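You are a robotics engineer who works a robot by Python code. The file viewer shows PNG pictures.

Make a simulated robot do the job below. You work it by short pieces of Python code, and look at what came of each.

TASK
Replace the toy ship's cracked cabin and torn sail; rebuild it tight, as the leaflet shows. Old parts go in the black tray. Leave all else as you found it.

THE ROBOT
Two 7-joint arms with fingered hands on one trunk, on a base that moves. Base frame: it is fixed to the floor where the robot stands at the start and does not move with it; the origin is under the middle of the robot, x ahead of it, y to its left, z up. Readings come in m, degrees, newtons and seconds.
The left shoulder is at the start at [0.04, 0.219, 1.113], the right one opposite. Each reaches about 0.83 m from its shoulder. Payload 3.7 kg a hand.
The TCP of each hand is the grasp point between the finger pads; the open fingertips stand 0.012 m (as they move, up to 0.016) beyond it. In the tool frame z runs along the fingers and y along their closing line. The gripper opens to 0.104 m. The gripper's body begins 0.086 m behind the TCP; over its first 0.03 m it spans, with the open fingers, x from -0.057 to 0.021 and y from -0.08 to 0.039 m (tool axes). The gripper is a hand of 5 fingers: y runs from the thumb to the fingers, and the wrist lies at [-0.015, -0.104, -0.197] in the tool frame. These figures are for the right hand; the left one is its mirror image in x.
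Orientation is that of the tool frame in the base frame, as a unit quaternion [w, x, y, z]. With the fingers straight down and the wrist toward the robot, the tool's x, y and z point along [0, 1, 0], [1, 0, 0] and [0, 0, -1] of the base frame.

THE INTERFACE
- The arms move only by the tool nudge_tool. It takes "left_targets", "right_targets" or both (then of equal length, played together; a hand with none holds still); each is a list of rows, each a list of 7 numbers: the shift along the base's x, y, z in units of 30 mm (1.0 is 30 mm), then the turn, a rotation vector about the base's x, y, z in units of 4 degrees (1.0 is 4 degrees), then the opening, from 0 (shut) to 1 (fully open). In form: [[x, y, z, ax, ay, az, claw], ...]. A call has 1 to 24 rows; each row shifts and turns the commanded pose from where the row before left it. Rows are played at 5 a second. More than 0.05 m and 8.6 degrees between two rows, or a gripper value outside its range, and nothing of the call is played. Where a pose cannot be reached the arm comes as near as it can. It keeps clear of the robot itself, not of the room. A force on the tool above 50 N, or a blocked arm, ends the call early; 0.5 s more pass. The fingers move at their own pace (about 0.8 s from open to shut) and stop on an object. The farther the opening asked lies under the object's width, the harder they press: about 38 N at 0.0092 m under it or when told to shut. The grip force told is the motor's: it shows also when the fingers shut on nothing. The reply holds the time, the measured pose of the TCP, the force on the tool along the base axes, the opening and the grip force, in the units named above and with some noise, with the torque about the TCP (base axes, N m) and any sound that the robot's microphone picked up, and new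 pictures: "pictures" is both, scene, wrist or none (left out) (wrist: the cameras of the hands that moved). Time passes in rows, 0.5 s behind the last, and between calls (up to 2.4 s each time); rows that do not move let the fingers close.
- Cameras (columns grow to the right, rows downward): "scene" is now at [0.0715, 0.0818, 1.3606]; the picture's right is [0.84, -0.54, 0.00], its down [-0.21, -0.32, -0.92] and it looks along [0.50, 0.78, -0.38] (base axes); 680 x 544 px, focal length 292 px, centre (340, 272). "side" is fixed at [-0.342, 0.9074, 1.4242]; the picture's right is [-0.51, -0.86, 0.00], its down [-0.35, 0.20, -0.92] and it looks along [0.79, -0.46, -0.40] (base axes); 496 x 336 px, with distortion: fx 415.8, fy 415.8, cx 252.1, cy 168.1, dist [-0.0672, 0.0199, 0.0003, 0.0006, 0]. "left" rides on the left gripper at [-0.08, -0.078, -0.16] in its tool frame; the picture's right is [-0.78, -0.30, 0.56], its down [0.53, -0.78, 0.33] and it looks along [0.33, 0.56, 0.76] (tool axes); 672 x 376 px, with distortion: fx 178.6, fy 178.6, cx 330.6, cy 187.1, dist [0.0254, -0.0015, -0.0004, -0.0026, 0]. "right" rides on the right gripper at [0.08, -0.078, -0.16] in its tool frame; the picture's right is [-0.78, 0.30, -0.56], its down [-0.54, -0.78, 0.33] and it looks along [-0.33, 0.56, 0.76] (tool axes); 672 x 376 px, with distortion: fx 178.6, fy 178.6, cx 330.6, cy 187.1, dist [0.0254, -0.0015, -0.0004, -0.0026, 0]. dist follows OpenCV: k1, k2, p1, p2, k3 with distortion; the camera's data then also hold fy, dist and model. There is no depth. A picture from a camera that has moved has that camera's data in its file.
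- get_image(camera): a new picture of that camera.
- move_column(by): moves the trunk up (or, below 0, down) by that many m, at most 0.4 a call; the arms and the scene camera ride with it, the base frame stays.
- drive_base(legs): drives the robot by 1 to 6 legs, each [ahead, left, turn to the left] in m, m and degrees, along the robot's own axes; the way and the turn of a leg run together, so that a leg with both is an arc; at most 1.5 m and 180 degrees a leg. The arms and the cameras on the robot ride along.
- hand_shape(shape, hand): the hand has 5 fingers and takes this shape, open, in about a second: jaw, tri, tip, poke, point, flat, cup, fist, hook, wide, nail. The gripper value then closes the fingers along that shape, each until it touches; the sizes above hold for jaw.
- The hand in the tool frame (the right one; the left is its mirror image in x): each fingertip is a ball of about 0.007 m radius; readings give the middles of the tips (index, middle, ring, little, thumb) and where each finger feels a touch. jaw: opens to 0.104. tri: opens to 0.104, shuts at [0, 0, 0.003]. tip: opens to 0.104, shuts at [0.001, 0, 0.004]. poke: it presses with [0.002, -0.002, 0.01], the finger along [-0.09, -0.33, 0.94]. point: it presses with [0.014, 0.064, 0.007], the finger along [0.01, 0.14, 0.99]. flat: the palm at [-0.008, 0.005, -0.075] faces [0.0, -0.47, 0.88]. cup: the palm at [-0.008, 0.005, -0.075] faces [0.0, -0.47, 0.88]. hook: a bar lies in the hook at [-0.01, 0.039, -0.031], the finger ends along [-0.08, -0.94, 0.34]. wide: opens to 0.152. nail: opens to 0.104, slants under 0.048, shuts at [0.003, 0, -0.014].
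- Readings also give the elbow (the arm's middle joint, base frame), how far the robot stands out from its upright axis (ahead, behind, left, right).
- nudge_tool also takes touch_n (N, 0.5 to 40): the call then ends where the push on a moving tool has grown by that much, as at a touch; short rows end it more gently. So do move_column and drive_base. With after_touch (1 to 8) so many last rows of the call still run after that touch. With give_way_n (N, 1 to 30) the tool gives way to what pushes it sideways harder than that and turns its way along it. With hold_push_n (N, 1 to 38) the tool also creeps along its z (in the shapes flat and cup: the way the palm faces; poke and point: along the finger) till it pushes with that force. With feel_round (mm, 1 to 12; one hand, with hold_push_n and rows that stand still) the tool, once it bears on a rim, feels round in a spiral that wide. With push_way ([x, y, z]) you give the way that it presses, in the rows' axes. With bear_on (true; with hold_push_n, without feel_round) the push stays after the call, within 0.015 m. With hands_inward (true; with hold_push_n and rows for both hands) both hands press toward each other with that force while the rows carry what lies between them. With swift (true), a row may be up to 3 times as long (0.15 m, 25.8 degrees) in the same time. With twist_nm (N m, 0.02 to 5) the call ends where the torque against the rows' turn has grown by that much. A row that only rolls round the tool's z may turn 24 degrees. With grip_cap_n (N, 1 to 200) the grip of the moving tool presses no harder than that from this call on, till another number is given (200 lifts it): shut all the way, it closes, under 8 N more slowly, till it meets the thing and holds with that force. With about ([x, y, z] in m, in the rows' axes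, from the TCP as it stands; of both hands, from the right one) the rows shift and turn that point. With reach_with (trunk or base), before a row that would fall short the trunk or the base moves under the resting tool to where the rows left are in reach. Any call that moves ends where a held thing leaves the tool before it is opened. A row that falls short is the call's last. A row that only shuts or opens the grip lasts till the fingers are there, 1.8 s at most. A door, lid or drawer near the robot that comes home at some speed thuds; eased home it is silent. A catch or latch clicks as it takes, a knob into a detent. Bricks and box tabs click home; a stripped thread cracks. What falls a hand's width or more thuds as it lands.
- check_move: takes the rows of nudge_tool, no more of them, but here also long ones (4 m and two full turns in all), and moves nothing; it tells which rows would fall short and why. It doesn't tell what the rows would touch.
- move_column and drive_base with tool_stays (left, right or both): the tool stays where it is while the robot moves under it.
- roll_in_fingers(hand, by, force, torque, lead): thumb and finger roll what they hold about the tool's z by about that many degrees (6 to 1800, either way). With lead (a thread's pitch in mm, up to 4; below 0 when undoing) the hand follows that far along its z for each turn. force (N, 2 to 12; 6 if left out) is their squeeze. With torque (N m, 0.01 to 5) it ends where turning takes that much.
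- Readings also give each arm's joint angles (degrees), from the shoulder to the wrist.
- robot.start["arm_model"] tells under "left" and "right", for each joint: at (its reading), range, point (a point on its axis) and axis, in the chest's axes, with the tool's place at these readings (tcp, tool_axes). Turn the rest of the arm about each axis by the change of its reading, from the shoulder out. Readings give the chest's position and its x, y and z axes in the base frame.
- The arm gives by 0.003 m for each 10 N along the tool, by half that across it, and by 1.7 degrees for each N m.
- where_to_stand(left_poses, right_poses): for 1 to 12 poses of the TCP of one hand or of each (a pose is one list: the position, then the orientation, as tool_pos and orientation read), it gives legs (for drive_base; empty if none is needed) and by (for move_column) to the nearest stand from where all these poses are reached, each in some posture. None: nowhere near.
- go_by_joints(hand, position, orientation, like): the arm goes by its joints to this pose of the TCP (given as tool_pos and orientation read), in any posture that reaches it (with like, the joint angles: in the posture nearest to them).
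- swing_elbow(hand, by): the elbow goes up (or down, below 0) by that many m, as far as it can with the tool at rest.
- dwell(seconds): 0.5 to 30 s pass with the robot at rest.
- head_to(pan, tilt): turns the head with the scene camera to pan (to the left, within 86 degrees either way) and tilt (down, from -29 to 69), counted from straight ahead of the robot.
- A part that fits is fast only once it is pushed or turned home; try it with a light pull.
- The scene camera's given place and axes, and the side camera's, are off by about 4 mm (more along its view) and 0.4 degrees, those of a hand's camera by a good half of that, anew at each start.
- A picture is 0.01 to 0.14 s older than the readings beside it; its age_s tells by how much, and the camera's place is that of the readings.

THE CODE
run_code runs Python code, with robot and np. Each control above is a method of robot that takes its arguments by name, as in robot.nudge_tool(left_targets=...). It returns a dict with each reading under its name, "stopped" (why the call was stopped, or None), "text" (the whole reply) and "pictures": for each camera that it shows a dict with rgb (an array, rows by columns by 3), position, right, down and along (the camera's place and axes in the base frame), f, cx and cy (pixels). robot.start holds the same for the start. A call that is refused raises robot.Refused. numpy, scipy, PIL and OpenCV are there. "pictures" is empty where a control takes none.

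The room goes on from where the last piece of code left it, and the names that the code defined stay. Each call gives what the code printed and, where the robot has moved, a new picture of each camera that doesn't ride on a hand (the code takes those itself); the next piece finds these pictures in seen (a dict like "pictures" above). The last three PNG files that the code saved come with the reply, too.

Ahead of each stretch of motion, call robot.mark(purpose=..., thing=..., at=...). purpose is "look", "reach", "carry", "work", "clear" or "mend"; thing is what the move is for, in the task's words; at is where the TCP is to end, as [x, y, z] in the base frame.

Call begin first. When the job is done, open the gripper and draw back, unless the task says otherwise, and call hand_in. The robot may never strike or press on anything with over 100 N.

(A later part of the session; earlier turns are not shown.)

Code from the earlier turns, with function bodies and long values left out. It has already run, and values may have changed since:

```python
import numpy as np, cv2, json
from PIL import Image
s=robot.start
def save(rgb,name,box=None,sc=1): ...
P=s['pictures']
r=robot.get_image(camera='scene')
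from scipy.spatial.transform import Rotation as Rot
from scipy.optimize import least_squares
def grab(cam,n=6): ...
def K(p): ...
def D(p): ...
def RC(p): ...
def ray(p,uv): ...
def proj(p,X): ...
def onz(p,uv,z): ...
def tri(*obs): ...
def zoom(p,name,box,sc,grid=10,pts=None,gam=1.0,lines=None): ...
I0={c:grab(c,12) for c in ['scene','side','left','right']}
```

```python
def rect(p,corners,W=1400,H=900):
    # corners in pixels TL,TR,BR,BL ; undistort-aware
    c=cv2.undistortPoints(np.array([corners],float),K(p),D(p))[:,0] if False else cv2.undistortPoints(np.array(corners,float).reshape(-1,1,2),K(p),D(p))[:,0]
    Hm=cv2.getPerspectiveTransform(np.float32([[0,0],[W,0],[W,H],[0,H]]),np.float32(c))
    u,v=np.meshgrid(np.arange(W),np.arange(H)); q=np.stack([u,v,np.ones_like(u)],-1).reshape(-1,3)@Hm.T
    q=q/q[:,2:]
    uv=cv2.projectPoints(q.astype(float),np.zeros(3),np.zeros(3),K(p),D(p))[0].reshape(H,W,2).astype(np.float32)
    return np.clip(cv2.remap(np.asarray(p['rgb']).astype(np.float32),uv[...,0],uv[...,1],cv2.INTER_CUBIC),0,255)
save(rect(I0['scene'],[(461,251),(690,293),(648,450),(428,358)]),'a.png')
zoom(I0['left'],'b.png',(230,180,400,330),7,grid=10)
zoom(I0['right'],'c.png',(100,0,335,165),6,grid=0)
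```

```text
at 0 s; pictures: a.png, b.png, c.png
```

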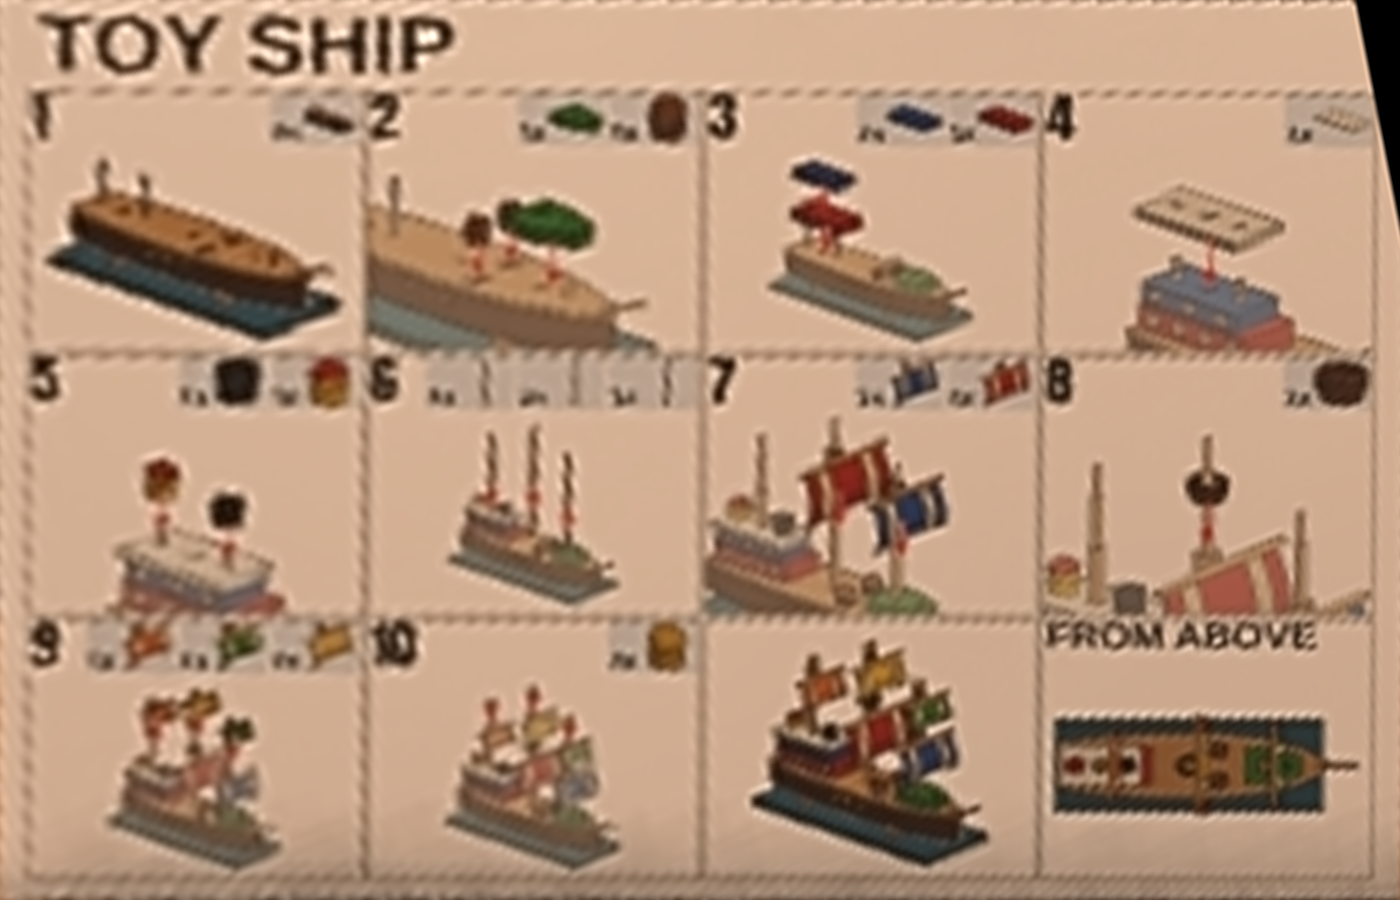

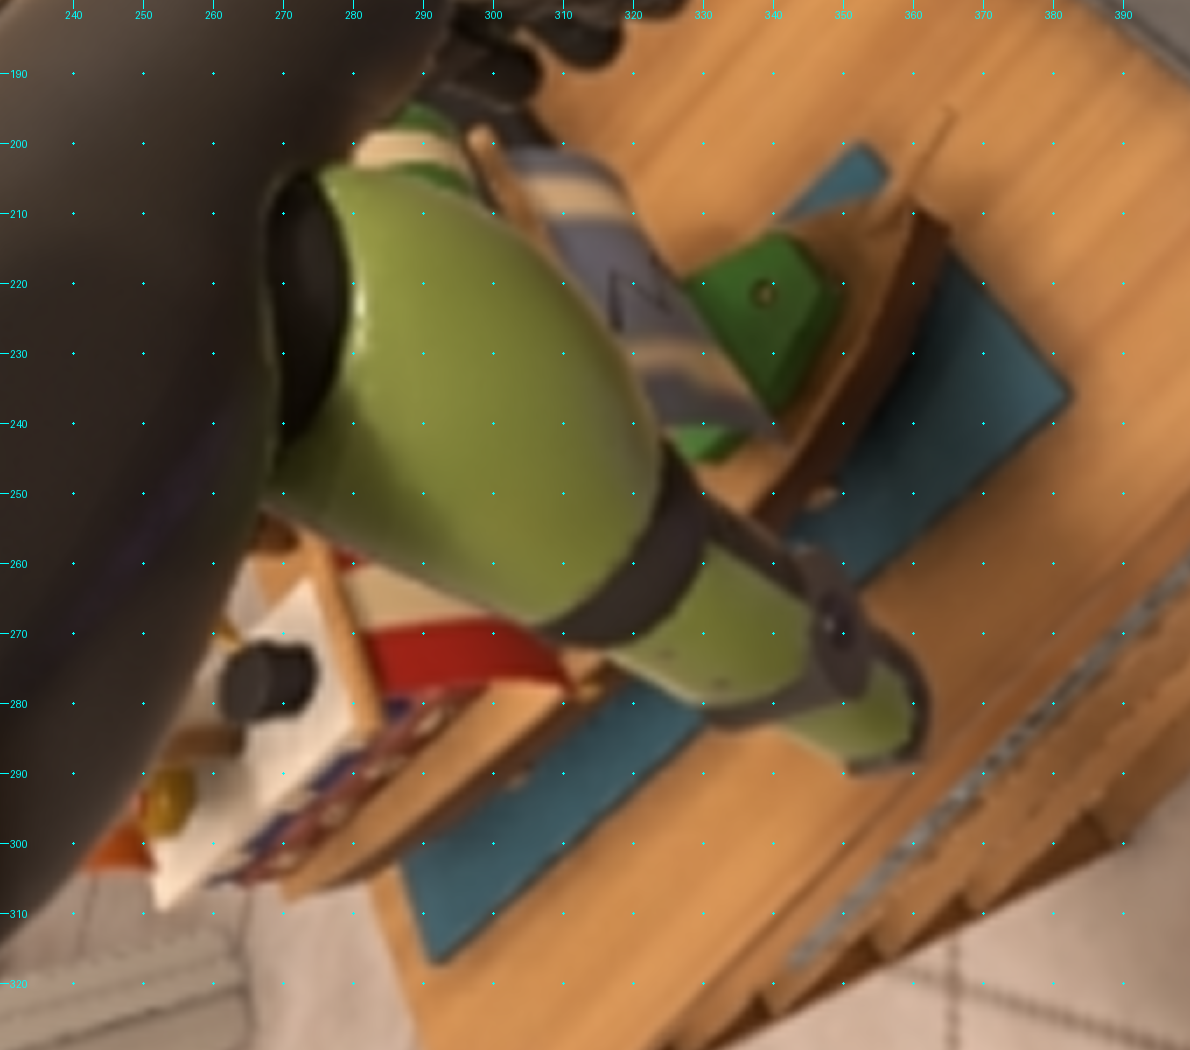

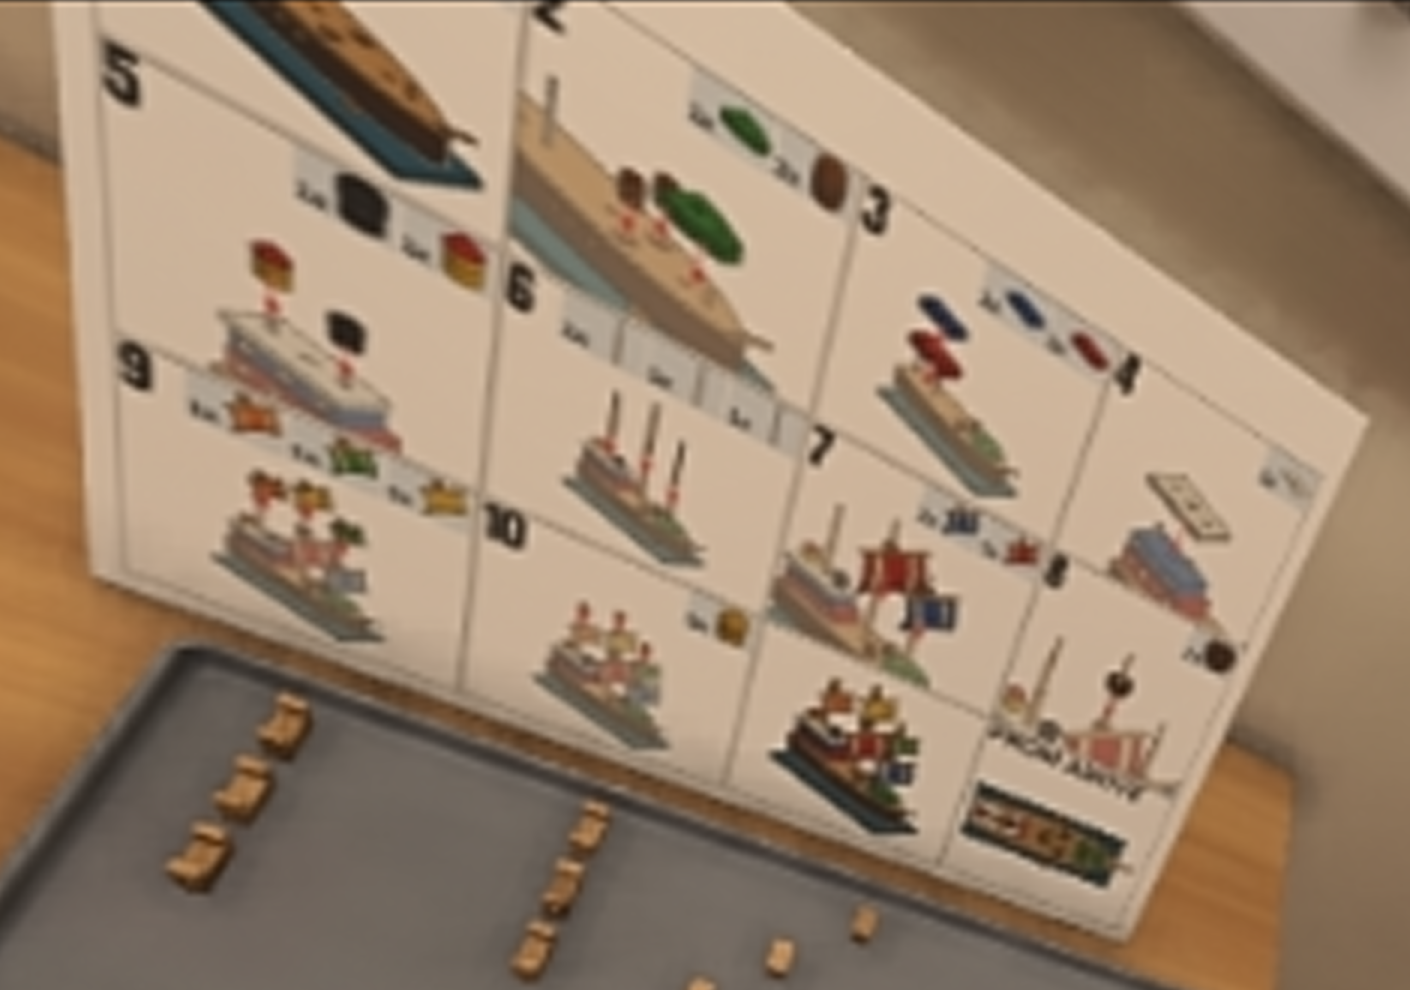

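```python
def Z(box,sc):
    return lambda X,Y: np.array([(X+.5)/sc-.5+box[0],(Y+.5)/sc-.5+box[1]])
sA=Z((80,110),5.5); cB=Z((240,210),6); cC=Z((380,350),4.5); rA=Z((40,95),5); lB=Z((345,15),5); sC=Z((230,140),8); lS=Z((230,180),7)
S,C,L,R=I0['side'],I0['scene'],I0['left'],I0['right']
obs={
'mizcap':[(S,sA(190,358)),(C,cB(230,228))],
'maincap':[(S,sA(492,75)),(C,cB(401,133))],
'forecap':[(S,sA(729,122)),(C,cB(591,290))],
'pl_ss':[(S,sA(236,1215)),(C,cB(86,752)),(L,lS(438,962))],
'pl_bs':[(S,sA(1003,772)),(C,cB(620,1135)),(L,lS(1072,394))],
'pl_bp':[(C,cB(843,945)),(L,lS(862,142))],
'greenhole':[(S,sA(811,570)),(C,cB(653,799)),(L,lS(765,293))],
'sprit':[(S,sA(968,492)),(C,cB(850,903)),(L,lS(950,112))],
'roof_ss':[(S,sA(137,856)),(C,cB(137,503)),(L,lS(160,908))],
'roof_bs':[(S,sA(431,712)),(C,cB(275,578))],
'lantern_top':[(S,sA(139,694)),(C,cB(205,440))],
'funnel_top':[(S,sA(329,647)),(L,lS(250,683))],
'blueyard_s':[(S,sA(880,425)),(C,cB(497,632))],
'blueyard_p':[(S,sA(668,331)),(C,cB(724,511)),(L,lS(480,130))],
'redyard_s':[(S,sA(684,487)),(C,cB(289,508)),(L,lS(372,722))],
'oryard_s':[(S,sA(324,487)),(C,cB(162,332))],
'yeyard_s':[(S,sA(632,192)),(C,cB(314,249))],
'peg1':[(S,sC(449,497)),(C,cC(177,238)),(L,lB(304,800)),(R,rA(268,386))],
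'peg2':[(S,sC(564,358)),(C,cC(325,261)),(L,lB(381,671)),(R,rA(484,407))],
'peg3':[(S,sC(663,357)),(C,cC(477,383)),(L,lB(487,588)),(R,rA(696,466))],
'peg4':[(S,sC(757,311)),(C,cC(656,488)),(L,lB(589,486)),(R,rA(860,505))],
'newsail':[(S,sC(849,211)),(C,cC(888,559)),(L,lB(703,334)),(R,rA(1006,521))],
'ns_y1':[(S,sC(724,180)),(C,cC(935,458)),(L,lB(577,302)),(R,rA(1060,423))],
'ns_y2':[(C,cC(930,790)),(L,lB(915,357)),(R,rA(1002,657))],
'h1':[(L,lB(919,295)),(R,rA(1121,635))],
'h2':[(L,lB(991,221)),(R,rA(1183,645))],
'h3':[(L,lB(1067,143)),(R,rA(1241,655))],
'cab_c1':[(C,cC(1089,821)),(L,lB(813,317)),(R,rA(1101,582))],
'cab_c2':[(L,lB(977,341)),(R,rA(1083,685))],
'cab_c3':[(L,lB(1041,71)),(R,rA(1298,615))],
'cab_c4':[(L,lB(1249,70)),(R,rA(1287,711))],
'peg1b':[(S,sC(447,649)),(C,cC(166,334)),(L,lB(320,838)),(R,rA(333,436))],
'peg2b':[(S,sC(555,580)),(C,cC(299,413)),(L,lB(406,749)),(R,rA(535,473))],
'tray_c':[(S,sC(604,768)),(C,cC(8,420)),(L,lB(420,982)),(R,rA(37,617))],
'tray_c2':[(S,sC(703,117)),(L,lB(607,75)),(R,rA(1335,372))],
'blk_c':[(S,sA(455,648)),(C,cB(908,587))],
}
X={}
for k,o in obs.items():
    X[k],e=tri(*o); print(k,X[k],[list(x) for x in e])
```

```text
mizcap [0.3327 0.7861 1.1288] [[np.float64(0.2), np.float64(0.4)], [np.float64(0.1), np.float64(-0.3)]]
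maincap [0.3612 0.6709 1.1934] [[np.float64(0.3), np.float64(0.9)], [np.float64(0.2), np.float64(-0.7)]]
forecap [0.3853 0.5742 1.1538] [[np.float64(0.2), np.float64(0.6)], [np.float64(0.1), np.float64(-0.5)]]
pl_ss [0.2529 0.8273 0.8627] [[np.float64(0.3), np.float64(0.5)], [np.float64(0.4), np.float64(-0.3)], [np.float64(-0.0), np.float64(0.3)]]
pl_bs [0.3385 0.4812 0.8652] [[np.float64(0.4), np.float64(0.1)], [np.float64(0.4), np.float64(0.2)], [np.float64(-0.5), np.float64(0.2)]]
pl_bp [0.4682 0.5121 0.8696] [[np.float64(0.2), np.float64(-0.1)], [np.float64(0.0), np.float64(0.2)]]
greenhole [0.3932 0.5415 0.953 ] [[np.float64(0.3), np.float64(0.1)], [np.float64(0.4), np.float64(0.1)], [np.float64(-0.4), np.float64(0.4)]]
sprit [0.4153 0.4529 0.9549] [[np.float64(0.4), np.float64(0.3)], [np.float64(0.1), np.float64(-0.1)], [np.float64(-0.4), np.float64(-0.1)]]
roof_ss [0.2931 0.8332 0.9843] [[np.float64(-0.5), np.float64(-0.5)], [np.float64(0.4), np.float64(0.1)], [np.float64(0.2), np.float64(0.7)]]
roof_bs [0.3178 0.7263 0.9872] [[np.float64(0.2), np.float64(0.4)], [np.float64(0.1), np.float64(-0.3)]]
lantern_top [0.3246 0.8185 1.0184] [[np.float64(0.7), np.float64(1.3)], [np.float64(0.3), np.float64(-0.9)]]
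funnel_top [0.3431 0.7519 1.0075] [[np.float64(0.4), np.float64(0.5)], [np.float64(-0.4), np.float64(-0.2)]]
blueyard_s [0.3273 0.5443 1.0478] [[np.float64(0.2), np.float64(0.3)], [np.float64(0.1), np.float64(-0.3)]]
blueyard_p [0.4504 0.5751 1.0465] [[np.float64(0.3), np.float64(-0.0)], [np.float64(1.0), np.float64(0.2)], [np.float64(-0.6), np.float64(1.0)]]
redyard_s [0.2937 0.6389 1.0635] [[np.float64(-0.2), np.float64(-0.2)], [np.float64(0.8), np.float64(0.3)], [np.float64(-0.3), np.float64(1.3)]]
oryard_s [0.2892 0.7599 1.0969] [[np.float64(0.1), np.float64(0.1)], [np.float64(0.0), np.float64(-0.1)]]
yeyard_s [0.3111 0.6437 1.1632] [[np.float64(0.3), np.float64(0.7)], [np.float64(0.2), np.float64(-0.6)]]
peg1 [0.4281 0.3536 0.9147] [[np.float64(0.8), np.float64(0.3)], [np.float64(0.1), np.float64(0.8)], [np.float64(-0.5), np.float64(-0.2)], [np.float64(-0.9), np.float64(-1.2)]]
peg2 [0.4467 0.297  0.9428] [[np.float64(0.4), np.float64(0.2)], [np.float64(0.4), np.float64(0.6)], [np.float64(0.3), np.float64(0.0)], [np.float64(-1.0), np.float64(-1.3)]]
peg3 [0.4655 0.2402 0.922 ] [[np.float64(0.2), np.float64(-0.0)], [np.float64(0.7), np.float64(1.0)], [np.float64(0.2), np.float64(0.0)], [np.float64(-0.9), np.float64(-0.8)]]
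peg4 [0.4831 0.1839 0.9186] [[np.float64(0.1), np.float64(0.2)], [np.float64(0.9), np.float64(1.1)], [np.float64(0.6), np.float64(-0.3)], [np.float64(-1.0), np.float64(-1.0)]]
newsail [0.5014 0.1278 0.9388] [[np.float64(-0.0), np.float64(0.1)], [np.float64(0.8), np.float64(1.2)], [np.float64(0.5), np.float64(-0.5)], [np.float64(-0.7), np.float64(-0.6)]]
ns_y1 [0.5641 0.1349 0.9295] [[np.float64(0.0), np.float64(0.2)], [np.float64(0.5), np.float64(1.3)], [np.float64(0.5), np.float64(-0.9)], [np.float64(-0.7), np.float64(-0.7)]]
ns_y2 [0.4471 0.095  0.9283] [[np.float64(1.0), np.float64(2.3)], [np.float64(0.2), np.float64(-1.0)], [np.float64(-1.0), np.float64(-0.5)]]
h1 [0.4957 0.0439 0.8802] [[np.float64(0.6), np.float64(0.0)], [np.float64(0.0), np.float64(-0.3)]]
h2 [0.5069 0.0104 0.8797] [[np.float64(0.6), np.float64(0.0)], [np.float64(0.0), np.float64(-0.3)]]
h3 [ 0.5178 -0.0232  0.8797] [[np.float64(0.7), np.float64(-0.0)], [np.float64(0.0), np.float64(-0.3)]]
cab_c1 [0.515  0.0691 0.8851] [[np.float64(-0.9), np.float64(1.1)], [np.float64(0.5), np.float64(-0.9)], [np.float64(-0.2), np.float64(-0.4)]]
cab_c2 [0.464  0.0477 0.8774] [[np.float64(0.8), np.float64(0.1)], [np.float64(0.0), np.float64(-0.4)]]
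cab_c3 [ 0.5577 -0.0463  0.8772] [[np.float64(0.1), np.float64(-0.0)], [np.float64(-0.0), np.float64(-0.0)]]
cab_c4 [ 0.5018 -0.0653  0.8766] [[np.float64(0.4), np.float64(-0.0)], [np.float64(-0.0), np.float64(-0.1)]]
peg1b [0.4301 0.354  0.8579] [[np.float64(-0.3), np.float64(0.0)], [np.float64(0.1), np.float64(0.3)], [np.float64(1.0), np.float64(0.1)], [np.float64(-0.7), np.float64(-0.9)]]
peg2b [0.4484 0.2967 0.8585] [[np.float64(-0.2), np.float64(-0.0)], [np.float64(0.3), np.float64(0.1)], [np.float64(0.7), np.float64(0.2)], [np.float64(-0.3), np.float64(-0.4)]]
tray_c [0.3408 0.3572 0.8637] [[np.float64(-0.3), np.float64(-0.4)], [np.float64(0.0), np.float64(0.3)], [np.float64(0.2), np.float64(0.6)], [np.float64(0.7), np.float64(-0.2)]]
tray_c2 [0.7375 0.0031 0.8689] [[np.float64(-0.2), np.float64(0.2)], [np.float64(0.4), np.float64(-0.8)], [np.float64(-0.2), np.float64(0.1)]]
blk_c [0.5986 0.6462 0.8873] [[np.float64(-6.1), np.float64(-16.1)], [np.float64(-6.0), np.float64(13.6)]]
at 0 s; pictures: none, as the robot has not moved
```

```python
ZT=0.855
def ortho(p,z,x0,x1,y0,y1,res=0.001,frame=None):
    # image rows: n decreasing ; columns: u decreasing
    n=np.arange(x1,x0,-res); u=np.arange(y1,y0,-res)
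    U,N=np.meshgrid(u,n)
    th=np.radians(17.9 if frame is None else frame)
    W=np.stack([N*np.cos(th)-U*np.sin(th),N*np.sin(th)+U*np.cos(th),np.full_like(N,z)],-1).reshape(-1,3)
    uv=proj(p,W).reshape(len(n),len(u),2).astype(np.float32)
    bad=(((W-p['position'])@p['along'])<0.02).reshape(len(n),len(u))
    o=cv2.remap(np.asarray(p['rgb']).astype(np.float32),uv[...,0],uv[...,1],cv2.INTER_CUBIC); o[bad]=0
    return np.clip(o,0,255)
def tf(X):
    th=np.radians(17.9); X=np.array(X,float)
    return np.array([X[0]*np.cos(th)+X[1]*np.sin(th),-X[0]*np.sin(th)+X[1]*np.cos(th),X[2]])
def ft(n,u,z):
    th=np.radians(17.9); return np.array([n*np.cos(th)-u*np.sin(th),n*np.sin(th)+u*np.cos(th),z])
for z in (0.885,):
    print('side rim',[tf(onz(S,uv,z)) for uv in [(55.5,234),(123.5,206.5),(162.5,227.5),(90.5,264)]])
    print('scene rim',[tf(onz(C,uv,z)) for uv in [cB(908,587),cB(650,493),cB(735,725),cB(452,612)]])
print('table', tf(onz(L,(300,351.5),ZT)), tf(onz(L,(628,25),ZT)),tf(onz(C,(226,347),ZT)),tf(onz(R,(316,129),ZT)),tf(onz(R,(304,249),ZT)))
print('leaflet',tri((C,(461,251)),(L,(272,96.5)),(S,(172.5,104.5))),tri((C,(428,358)),(L,(347,162)),(R,(115,96))))
print('base',tri((L,(531,270)),(R,(146,316))))
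for z in (0.2,0.25,0.3):
    print(z,[onz(R,uv,z) for uv in [(190,288),(215,296),(235,318),(150,298),(110,328)]],[onz(L,uv,z) for uv in [(507,270),(530,228),(560,218),(530,320),(590,370)]])
save(I0['side']['rgb'],'a.png',None,2.5)
```

```text
side rim [array([0.8618, 0.6593, 0.885 ]), array([0.8584, 0.4724, 0.885 ]), array([0.6945, 0.4667, 0.885 ]), array([0.6899, 0.6613, 0.885 ])]
scene rim [array([0.8568, 0.4616, 0.885 ]), array([0.859 , 0.6433, 0.885 ]), array([0.6862, 0.4576, 0.885 ]), array([0.6777, 0.6372, 0.885 ])]
table [0.4195 0.7304 0.855 ] [ 0.427 -0.247  0.855] [0.4148 0.7304 0.855 ] [ 0.9222 -0.2524  0.855 ] [ 0.4269 -0.2543  0.855 ]
leaflet (array([0.7444, 0.5264, 1.1188]), [array([ 0.8, -0.5]), array([-1.2,  0.1]), array([0.7, 1.3])]) (array([0.6035, 0.4771, 0.8618]), [array([0.6, 0. ]), array([0.6, 0.6]), array([-0.7, -1.3])])
base (array([0.1333, 0.1657, 0.2245]), [array([-0.2, -0.1]), array([-0.1,  0.2])])
0.2 [array([0.2587, 0.0877, 0.2   ]), array([ 0.2587, -0.031 ,  0.2   ]), array([ 0.2008, -0.1725,  0.2   ]), array([0.1867, 0.198 , 0.2   ]), array([0.0743, 0.2425, 0.2   ])] [array([0.1542, 0.2284, 0.2   ]), array([0.2647, 0.0563, 0.2   ]), array([ 0.2602, -0.0424,  0.2   ]), array([-0.0089,  0.2783,  0.2   ]), array([-0.1512,  0.23  ,  0.2   ])]
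0.25 [array([0.2623, 0.089 , 0.25  ]), array([ 0.2623, -0.0248,  0.25  ]), array([ 0.2068, -0.1604,  0.25  ]), array([0.1934, 0.1946, 0.25  ]), array([0.0856, 0.2373, 0.25  ])] [array([0.1573, 0.2345, 0.25  ]), array([0.2628, 0.0701, 0.25  ]), array([ 0.2585, -0.0243,  0.25  ]), array([0.0014, 0.2821, 0.25  ]), array([-0.1346,  0.236 ,  0.25  ])]
0.3 [array([0.2659, 0.0902, 0.3   ]), array([ 0.2659, -0.0186,  0.3   ]), array([ 0.2129, -0.1483,  0.3   ]), array([0.2   , 0.1913, 0.3   ]), array([0.097, 0.232, 0.3  ])] [array([0.1603, 0.2405, 0.3   ]), array([0.2609, 0.0838, 0.3   ]), array([ 0.2568, -0.0062,  0.3   ]), array([0.0117, 0.286 , 0.3   ]), array([-0.118,  0.242,  0.3  ])]
at 0 s; pictures: a.png
```

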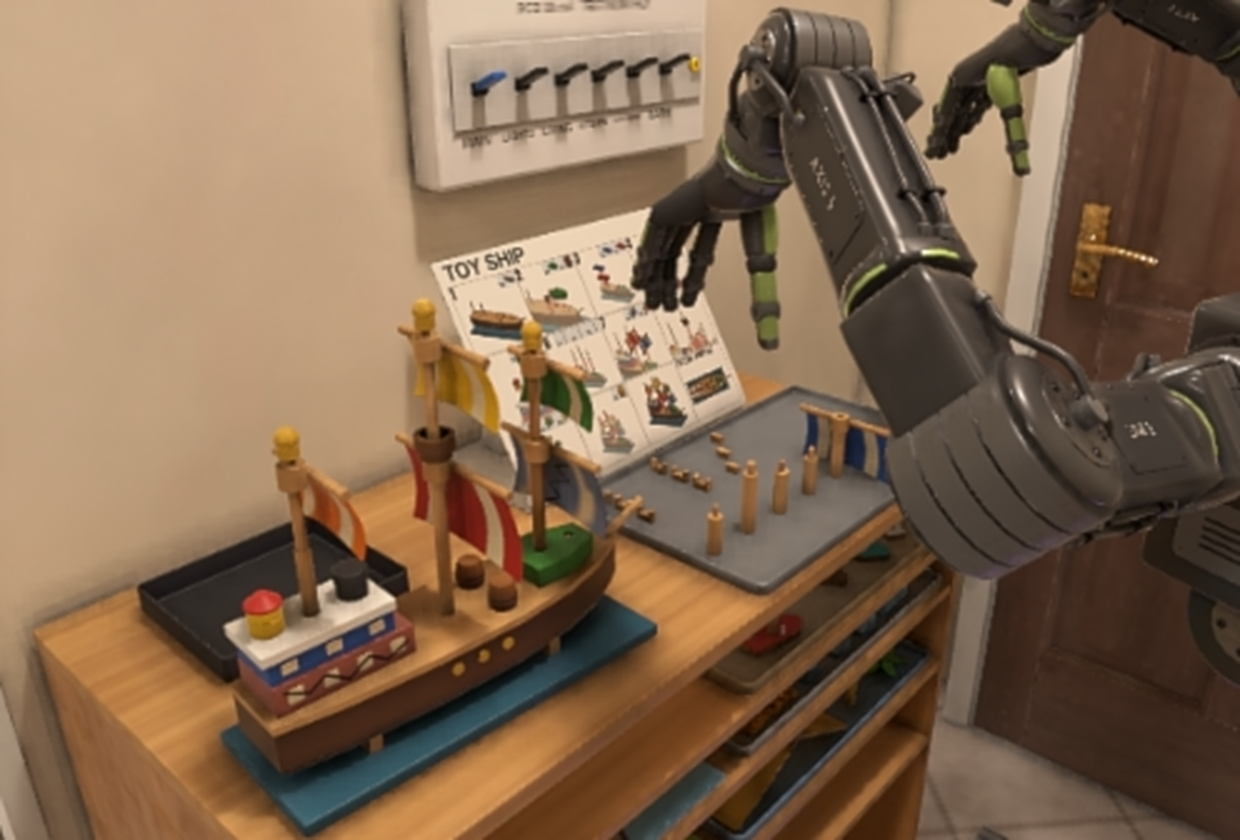

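```python
AM=s['arm_model']
def rotv(a,t):
    a=np.array(a)/np.linalg.norm(a); Kx=np.array([[0,-a[2],a[1]],[a[2],0,-a[0]],[-a[1],a[0],0]])
    return np.eye(3)+np.sin(t)*Kx+(1-np.cos(t))*Kx@Kx
def fk(h,q,chest=(np.zeros(3),np.eye(3))):
    m=AM[h]; Rm=chest[1].copy(); t=np.array(chest[0],float); pts=[]; axs=[]
    for i in range(7):
        p=np.array(m['point'][i]); pts.append(Rm@p+t); axs.append(Rm@np.array(m['axis'][i]))
        Ri=rotv(m['axis'][i],np.radians(q[i]-m['at'][i])); t=t+Rm@(p-Ri@p); Rm=Rm@Ri
    return Rm@np.array(m['tcp'])+t, Rm@np.array(m['tool_axes']).T, np.array(pts), np.array(axs)
def chest_of(r): return (np.array(r['chest position']),np.array(r['chest axes']).T)
for h in ('left','right'):
    p,Rm,pts,ax=fk(h,s[h+'_joint angles'],chest_of(s)); print(p,s[h+'_tool_pos'],pts[3],s[h+'_elbow'],np.linalg.norm(pts[3]-pts[1]),np.linalg.norm(pts[5]-pts[3]),Rm.T@(pts[5]-p),Rm.T@(pts[6]-p))
print(robot.check_move(left_targets=[[0,3,0,0,0,0,1]]))
print(robot.where_to_stand(left_poses=[list(ft(0.76,0.58,0.88))+[0,0.707,0.707,0]]))
print(tri((S,(166,75)),(C,(479,223))), tri((S,(166,75)),(L,(250,64))))
print([m for m in dir(robot) if not m.startswith('_')])
```

```text
[0.2992 0.4427 1.1671] [0.3006, 0.4466, 1.1657] [-0.0396  0.5146  1.1975] [-0.0372, 0.5152, 1.2015] 0.31784806164017493 0.293550949682023 [ 0.0149 -0.1044 -0.1972] [ 0.015  -0.0713 -0.1533]
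[0.4228 0.0347 1.2394] [0.4248, 0.0382, 1.2389] [ 0.2699 -0.2497  1.3295] [0.2675, -0.2483, 1.3304] 0.31784236056539106 0.2935657533092203 [-0.015  -0.1045 -0.1972] [-0.015  -0.0713 -0.1532]
{'stopped': None, 'text': 'every row is in reach\nleft fingertips at the last pose, as now bent (base frame): [[0.357, 0.528, 1.164], [0.358, 0.545, 1.163], [0.359, 0.562, 1.167], [0.356, 0.577, 1.186], [0.24, 0.534, 1.165]]', 'every row is in reach': '', 'left fingertips at the last pose, as now bent (base frame)': [[0.357, 0.528, 1.164], [0.358, 0.545, 1.163], [0.359, 0.562, 1.167], [0.356, 0.577, 1.186], [0.24, 0.534, 1.165]], 'pictures': {}}
{'stopped': None, 'text': 'legs: [[0.075, 0.225, 0.0]]\nby: 0.0', 'legs': [[0.075, 0.225, 0.0]], 'by': 0.0, 'pictures': {}}
(array([0.7947, 0.5229, 1.1916]), [array([0.3, 1.6]), array([ 0.4, -1.7])]) (array([0.81  , 0.5176, 1.1883]), [array([0.3, 1.7]), array([-1.7, -1.6])])
['Refused', 'start']
at 0 s; pictures: scene, side
```

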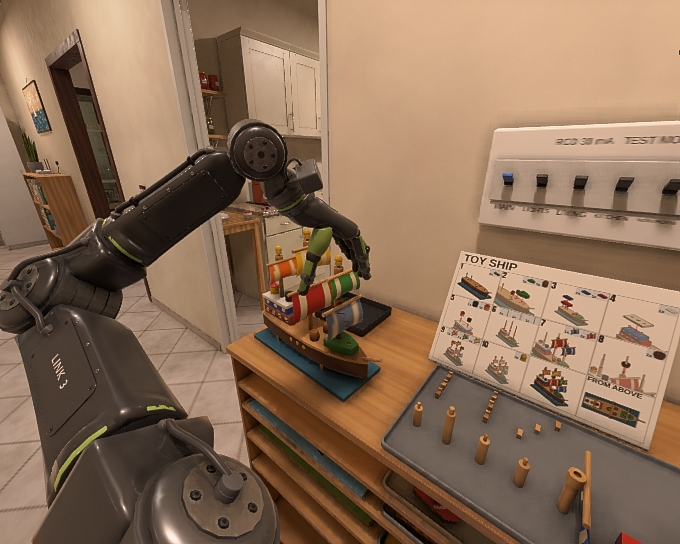

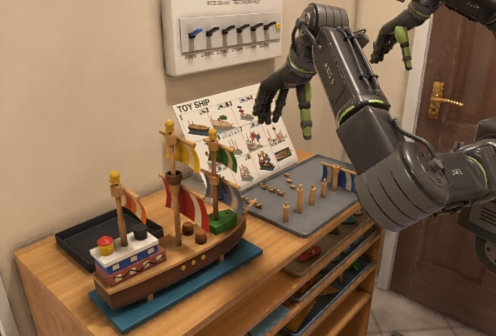

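```python
# ship frame: a forward (bow), b port, origin at mizzen axis
SH={'o':np.array([0.3333,0.7860]),'th':np.radians(-76.05)}
def sh(a,b,z):
    t=SH['th']; return np.array([SH['o'][0]+a*np.cos(t)-b*np.sin(t),SH['o'][1]+a*np.sin(t)+b*np.cos(t),z])
def hs(X):
    t=SH['th']; d=np.array(X[:2])-SH['o']; return np.array([d[0]*np.cos(t)+d[1]*np.sin(t),-d[0]*np.sin(t)+d[1]*np.cos(t),X[2]])
for k in list(X)[:17]: print(k,hs(X[k]))
def seg(p,q,r,st=0.004):
    p=np.array(p,float);q=np.array(q,float);n=max(2,int(np.linalg.norm(q-p)/st)+1)
    return np.c_[np.linspace(p,q,n),np.full(n,r)]
def boxpts(f,a0,a1,b0,b1,z0,z1,st=0.006):
    A=np.linspace(a0,a1,max(2,int((a1-a0)/st)+1));B=np.linspace(b0,b1,max(2,int((b1-b0)/st)+1));Zs=np.linspace(z0,z1,max(2,int((z1-z0)/st)+1))
    o=[list(f(a,b,z))+[0] for a in A for b in B for z in Zs if a in(a0,a1) or b in(b0,b1) or z==z1]
    return np.array(o)
def sailpts(a,zy,hw,h,bil):
    o=[seg(sh(a+0.014,-hw,zy),sh(a+0.014,hw,zy),0.004),seg(sh(a,0,zy-0.002),sh(a,0,zy+0.004),0.010)]
    for t in np.linspace(0,1,10):
        o.append(seg(sh(a+0.014+bil*np.sin(t*2.2),-hw+0.004,zy-h*t),sh(a+0.014+bil*np.sin(t*2.2),hw-0.004,zy-h*t),0.002,0.006))
    return np.vstack(o)
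def build():
    O={}
    O['mizzen']=np.vstack([seg(sh(0,0,0.98),sh(0,0,1.13),0.006),seg(sh(0,0,1.118),sh(0,0,1.129),0.008),sailpts(0,1.097,0.05,0.048,0.014)])
    O['main']=np.vstack([seg(sh(0.119,0,0.93),sh(0.119,0,1.195),0.007),seg(sh(0.119,0,1.085),sh(0.119,0,1.09),0.017),sailpts(0.119,1.163,0.056,0.055,0.016),sailpts(0.119,1.064,0.075,0.078,0.02)])
    O['foremast']=seg(sh(0.218,0,0.95),sh(0.218,0,1.145),0.0055)
    O['forecap']=seg(sh(0.218,0,1.145),sh(0.218,0,1.154),0.008)
    O['green']=sailpts(0.218,1.123,0.05,0.048,0.014)
    O['bluesail']=sailpts(0.218,1.047,0.064,0.068,0.018)
    O['hull']=np.vstack([boxpts(sh,-0.06,0.30,-0.045,0.045,0.87,0.928,0.01),boxpts(sh,-0.06,0.30,-0.068,0.068,0.856,0.865,0.012),seg(sh(0.29,0,0.93),sh(0.345,0,0.955),0.004),boxpts(sh,0.2,0.275,-0.028,0.028,0.93,0.953,0.01),seg(sh(0.155,-0.02,0.935),sh(0.155,0.02,0.945),0.012)])
    O['cabins']=boxpts(sh,-0.055,0.06,-0.027,0.027,0.93,0.987,0.008)
    O['lantern']=seg(sh(-0.035,0,0.99),sh(-0.035,0,1.008),0.012)
    O['funnel']=seg(sh(0.035,0,0.99),sh(0.035,0,0.998),0.012)
    O['dowels']=np.vstack([seg(sh(-0.035,0,0.93),sh(-0.035,0,1.0),0.004),seg(sh(0.035,0,0.93),sh(0.035,0,1.0),0.004)])
    O['pegs']=np.vstack([seg([X[k][0],X[k][1],0.858],X[k]-[0,0,0.008],0.008) for k in('peg1','peg2','peg3','peg4','newsail')])
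    O['newsail']=np.vstack([seg(X['ns_y1']-[0,0,d],X['ns_y2']-[0,0,d],0.005) for d in (0,0.02,0.04,0.06)])
    O['leaflet']=np.array([list(ft(0.72+0.15*t,u,0.86+0.26*t))+[0] for t in np.linspace(0,1,15) for u in np.linspace(-0.12,0.27,20)])
    O['wall']=np.vstack([np.array([list(ft(0.925,u,z))+[0] for z in np.arange(0.86,1.5,0.03) for u in np.arange(-0.3,0.9,0.03)]),np.array([list(ft(0.88,u,z))+[0] for z in np.arange(1.18,1.45,0.03) for u in np.arange(-0.15,0.26,0.03)])])
    O['blacktray']=np.vstack([seg(ft(*p,0.882),ft(*q,0.882),0.003) for p,q in [((.685,.46),(.86,.46)),((.86,.46),(.86,.655)),((.86,.655),(.685,.655)),((.685,.655),(.685,.46))]])
    O['table']=np.array([list(ft(n,u,0.855))+[0] for n in np.arange(0.42,0.93,0.02) for u in np.arange(-0.25,0.74,0.02)])
    return O
OB=build()
def ik(h,p,Rm,chest,q0,elb=None,w=0.02):
    lo=np.array(AM[h]['range'])[:,0]+3;hi=np.array(AM[h]['range'])[:,1]-3
    def f(q):
        pp,RR,pts,_=fk(h,q,chest)
        e=[(pp-p)*10,Rot.from_matrix(RR@Rm.T).as_rotvec()]
        e.append((pts[3]-elb)*w if elb is not None else np.radians(q-q0)*0.003)
        return np.concatenate(e)
    r=least_squares(f,np.clip(q0,lo+.1,hi-.1),bounds=(lo,hi),x_scale=30,max_nfev=100)
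    return r.x,np.linalg.norm(r.fun[:6])
def handcaps(h,p,Rm,gap=0.03):
    m=1 if h=='right' else -1; g=gap/2+0.007
    T=lambda x,y,z: p+Rm@np.array([m*x,y,z])
    return {'body':(T(-0.016,-0.02,-0.10),T(-0.015,-0.07,-0.153),0.04),'wrist':(T(-0.015,-0.07,-0.153),T(-0.015,-0.104,-0.197),0.045),
     'cam':(T(0.08,-0.078,-0.16),T(0.07,-0.09,-0.18),0.028),
     'thumb':(T(0,-g,0.002),T(0.005,-0.04-g*0.3,-0.05),0.009),'thumb2':(T(0.005,-0.04-g*0.3,-0.05),T(0.004,-0.05,-0.1),0.016),
     'index':(T(0.006,g,0.003),T(0.012,0.022+g*0.5,-0.04),0.009),'ring':(T(-0.028,g,0.0),T(-0.028,0.022+g*0.5,-0.04),0.009),'little':(T(-0.043,g,-0.015),T(-0.047,0.015+g*0.4,-0.05),0.009),
     'knuck':(T(0.01,0.02,-0.075),T(-0.045,0.02,-0.075),0.016)}
def armcaps(h,q,chest):
    p,Rm,pts,ax=fk(h,q,chest)
    return {'upper':(pts[1],pts[3],0.07),'fore':(pts[3],pts[4],0.06),'fore2':(pts[4],pts[5],0.048)}
def clear(caps,skip=()):
    best=(9,None,None)
    for k,O in OB.items():
        if k in skip: continue
        for n,(a,b,r) in caps.items():
            d=b-a;t=np.clip((O[:,:3]-a)@d/(d@d),0,1);dd=(np.linalg.norm(O[:,:3]-a-t[:,None]*d,axis=1)-O[:,3]-r).min()
            if dd<best[0]: best=(round(float(dd),3),n,k)
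    return best
def Rdown(yaw,pitch=0,roll=0):
    # yaw: heading of tool y (deg); pitch>0: fingers point outward along y; roll>0: wrist leans to the left of the heading
    R0=np.array([[0,1,0],[1,0,0],[0,0,-1.]])
    return Rot.from_euler('z',yaw,degrees=True).as_matrix()@Rot.from_euler('x',-roll,degrees=True).as_matrix()@Rot.from_euler('y',-pitch,degrees=True).as_matrix()@R0
def stance(n,u,hd=17.9,z=1.112): return (ft(n,u,z),Rot.from_euler('z',hd,degrees=True).as_matrix())
Q0={h:np.array(s[h+'_joint angles']) for h in('left','right')}
QN={'left':np.array([40,50,-30,100,90,-60,0.]),'right':np.array([40,-0,30,100,-90,60,0.])}
def survey(h,p,Rm,ch,skip=(),q0=None):
    out=[]
    sg=1 if h=='left' else -1
    for ang in (-60,-30,0,30,60):
        sho=ch[0]+ch[1]@np.array([0.04,sg*0.219,0]); w=p+Rm@np.array([sg*0.015,-0.104,-0.197])
        d=w-sho; L_=np.linalg.norm(d); d/=L_; side=np.cross([0,0,1],d)*sg; side/=np.linalg.norm(side); up=np.cross(d,side)*sg
        e=sho+d*L_*0.53+(side*np.cos(np.radians(ang))+up*np.sin(np.radians(ang)))*np.sqrt(max(0.318**2-(L_*0.53)**2,1e-4))
        q,er=ik(h,p,Rm,ch,Q0[h] if q0 is None else q0,e)
        print('  ',ang,np.round(q).astype(int),round(er,3),'L %.2f'%L_,np.round(tf(fk(h,q,ch)[2][3]),2),clear(armcaps(h,q,ch),skip))
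    print('   hand',clear(handcaps(h,p,Rm),skip))
ch=stance(0.09,0.5,z=1.2)
print('L mast'); survey('left',sh(0,0,1.07),Rdown(14,0,40),ch,('mizzen',))
print('R cabin'); survey('right',sh(0,0,0.94),Rdown(14),ch,('mizzen','cabins','lantern','funnel','dowels','hull'))
print('R newcabin'); survey('right',X['h2'],Rdown(18),ch,('table',))
print('L black'); survey('left',ft(0.76,0.58,0.875),Rdown(-20),ch,('table','mizzen','lantern','funnel','cabins'))
```

```text
mizcap [-0.0002 -0.0006  1.1288]
maincap [ 0.1184 -0.0007  1.1934]
forecap [ 0.2181 -0.0006  1.1538]
pl_ss [-0.0595 -0.0681  0.8627]
pl_bs [ 0.297  -0.0685  0.8652]
pl_bp [0.2983 0.0649 0.8696]
greenhole [ 0.2517 -0.0008  0.953 ]
sprit [ 0.3431 -0.0007  0.9549]
roof_ss [-0.0555 -0.0276  0.9843]
roof_bs [ 0.0542 -0.0294  0.9872]
lantern_top [-0.0337 -0.0006  1.0184]
funnel_top [0.0354 0.0013 1.0075]
blueyard_s [ 0.2331 -0.0641  1.0478]
blueyard_p [0.2329 0.0628 1.0465]
redyard_s [ 0.1332 -0.0739  1.0635]
oryard_s [ 0.0147 -0.0491  1.0969]
yeyard_s [ 0.1328 -0.0559  1.1632]
L mast
   -60 [ 34  32  -6 119  62 -90  48] 0.0 L 0.34 [0.3  0.88 0.99] (0.168, 'upper', 'table')
   -30 [ 45  56 -31 119  74 -65  58] 0.0 L 0.34 [0.27 0.97 1.08] (0.191, 'fore2', 'lantern')
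   0 [ 74  67 -69 119  81 -46  63] 0.0 L 0.34 [0.27 1.   1.17] (0.191, 'fore2', 'lantern')
   30 [ 87  69 -84 119  83 -41  64] 0.0 L 0.34 [0.26 1.   1.2 ] (0.191, 'fore2', 'lantern')
   60 [ 91  69 -89 119  83 -39  65] 0.0 L 0.34 [0.26 1.   1.2 ] (0.191, 'fore2', 'lantern')
   hand (0.03, 'ring', 'lantern')
R cabin
   -60 [  72   -9  -82   82 -147   97  -93] 0.0 L 0.49 [0.42 0.35 1.11] (-0.012, 'fore', 'green')
   -30 [  75   -9  -86   82 -142   95  -90] 0.0 L 0.49 [0.43 0.35 1.12] (-0.019, 'fore', 'green')
   0 [  84   -9  -96   82 -132   89  -83] 0.0 L 0.49 [0.44 0.35 1.17] (-0.012, 'fore', 'green')
   30 [ 103  -14 -116   82 -112   71  -72] 0.0 L 0.49 [0.43 0.37 1.26] (-0.0, 'fore2', 'main')
   60 [ 113  -20 -127   82  -99   59  -68] 0.0 L 0.49 [0.4 0.4 1.3] (0.023, 'fore2', 'main')
   hand (0.054, 'knuck', 'main')
R newcabin
   -60 [ -16  104  -30   86  -90    7 -169] 0.231 L 0.52 [ 0.16 -0.03  1.26] (0.121, 'fore2', 'newsail')
   -30 [ -16  104  -30   86  -90    7 -169] 0.231 L 0.52 [ 0.16 -0.03  1.26] (0.121, 'fore2', 'newsail')
   0 [ -16  104  -30   86  -90    7 -169] 0.231 L 0.52 [ 0.16 -0.03  1.26] (0.121, 'fore2', 'newsail')
   30 [ -16  104  -30   86  -90    7 -169] 0.231 L 0.52 [ 0.17 -0.03  1.26] (0.121, 'fore2', 'newsail')
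   60 [ -16  104  -30   86  -90    7 -169] 0.231 L 0.52 [ 0.17 -0.03  1.26] (0.121, 'fore2', 'newsail')
   hand (0.072, 'knuck', 'newsail')
L black
   -60 [ 66  14 -60  47  65 -54 -13] 0.0 L 0.58 [0.42 0.77 1.08] (0.028, 'fore2', 'dowels')
   -30 [ 69  15 -68  47  71 -51 -12] 0.0 L 0.58 [0.42 0.78 1.1 ] (0.035, 'fore2', 'dowels')
   0 [ 77  17 -91  47  90 -42 -10] 0.0 L 0.58 [0.43 0.79 1.13] (0.053, 'fore2', 'dowels')
   30 [  82   16 -104   47  102  -37  -11] 0.0 L 0.58 [0.44 0.79 1.15] (0.061, 'fore2', 'dowels')
   60 [  84   16 -107   47  106  -35  -11] 0.0 L 0.58 [0.44 0.78 1.16] (0.063, 'fore2', 'dowels')
   hand (0.037, 'thumb2', 'blacktray')
at 0 s; pictures: none, as the robot has not moved
```

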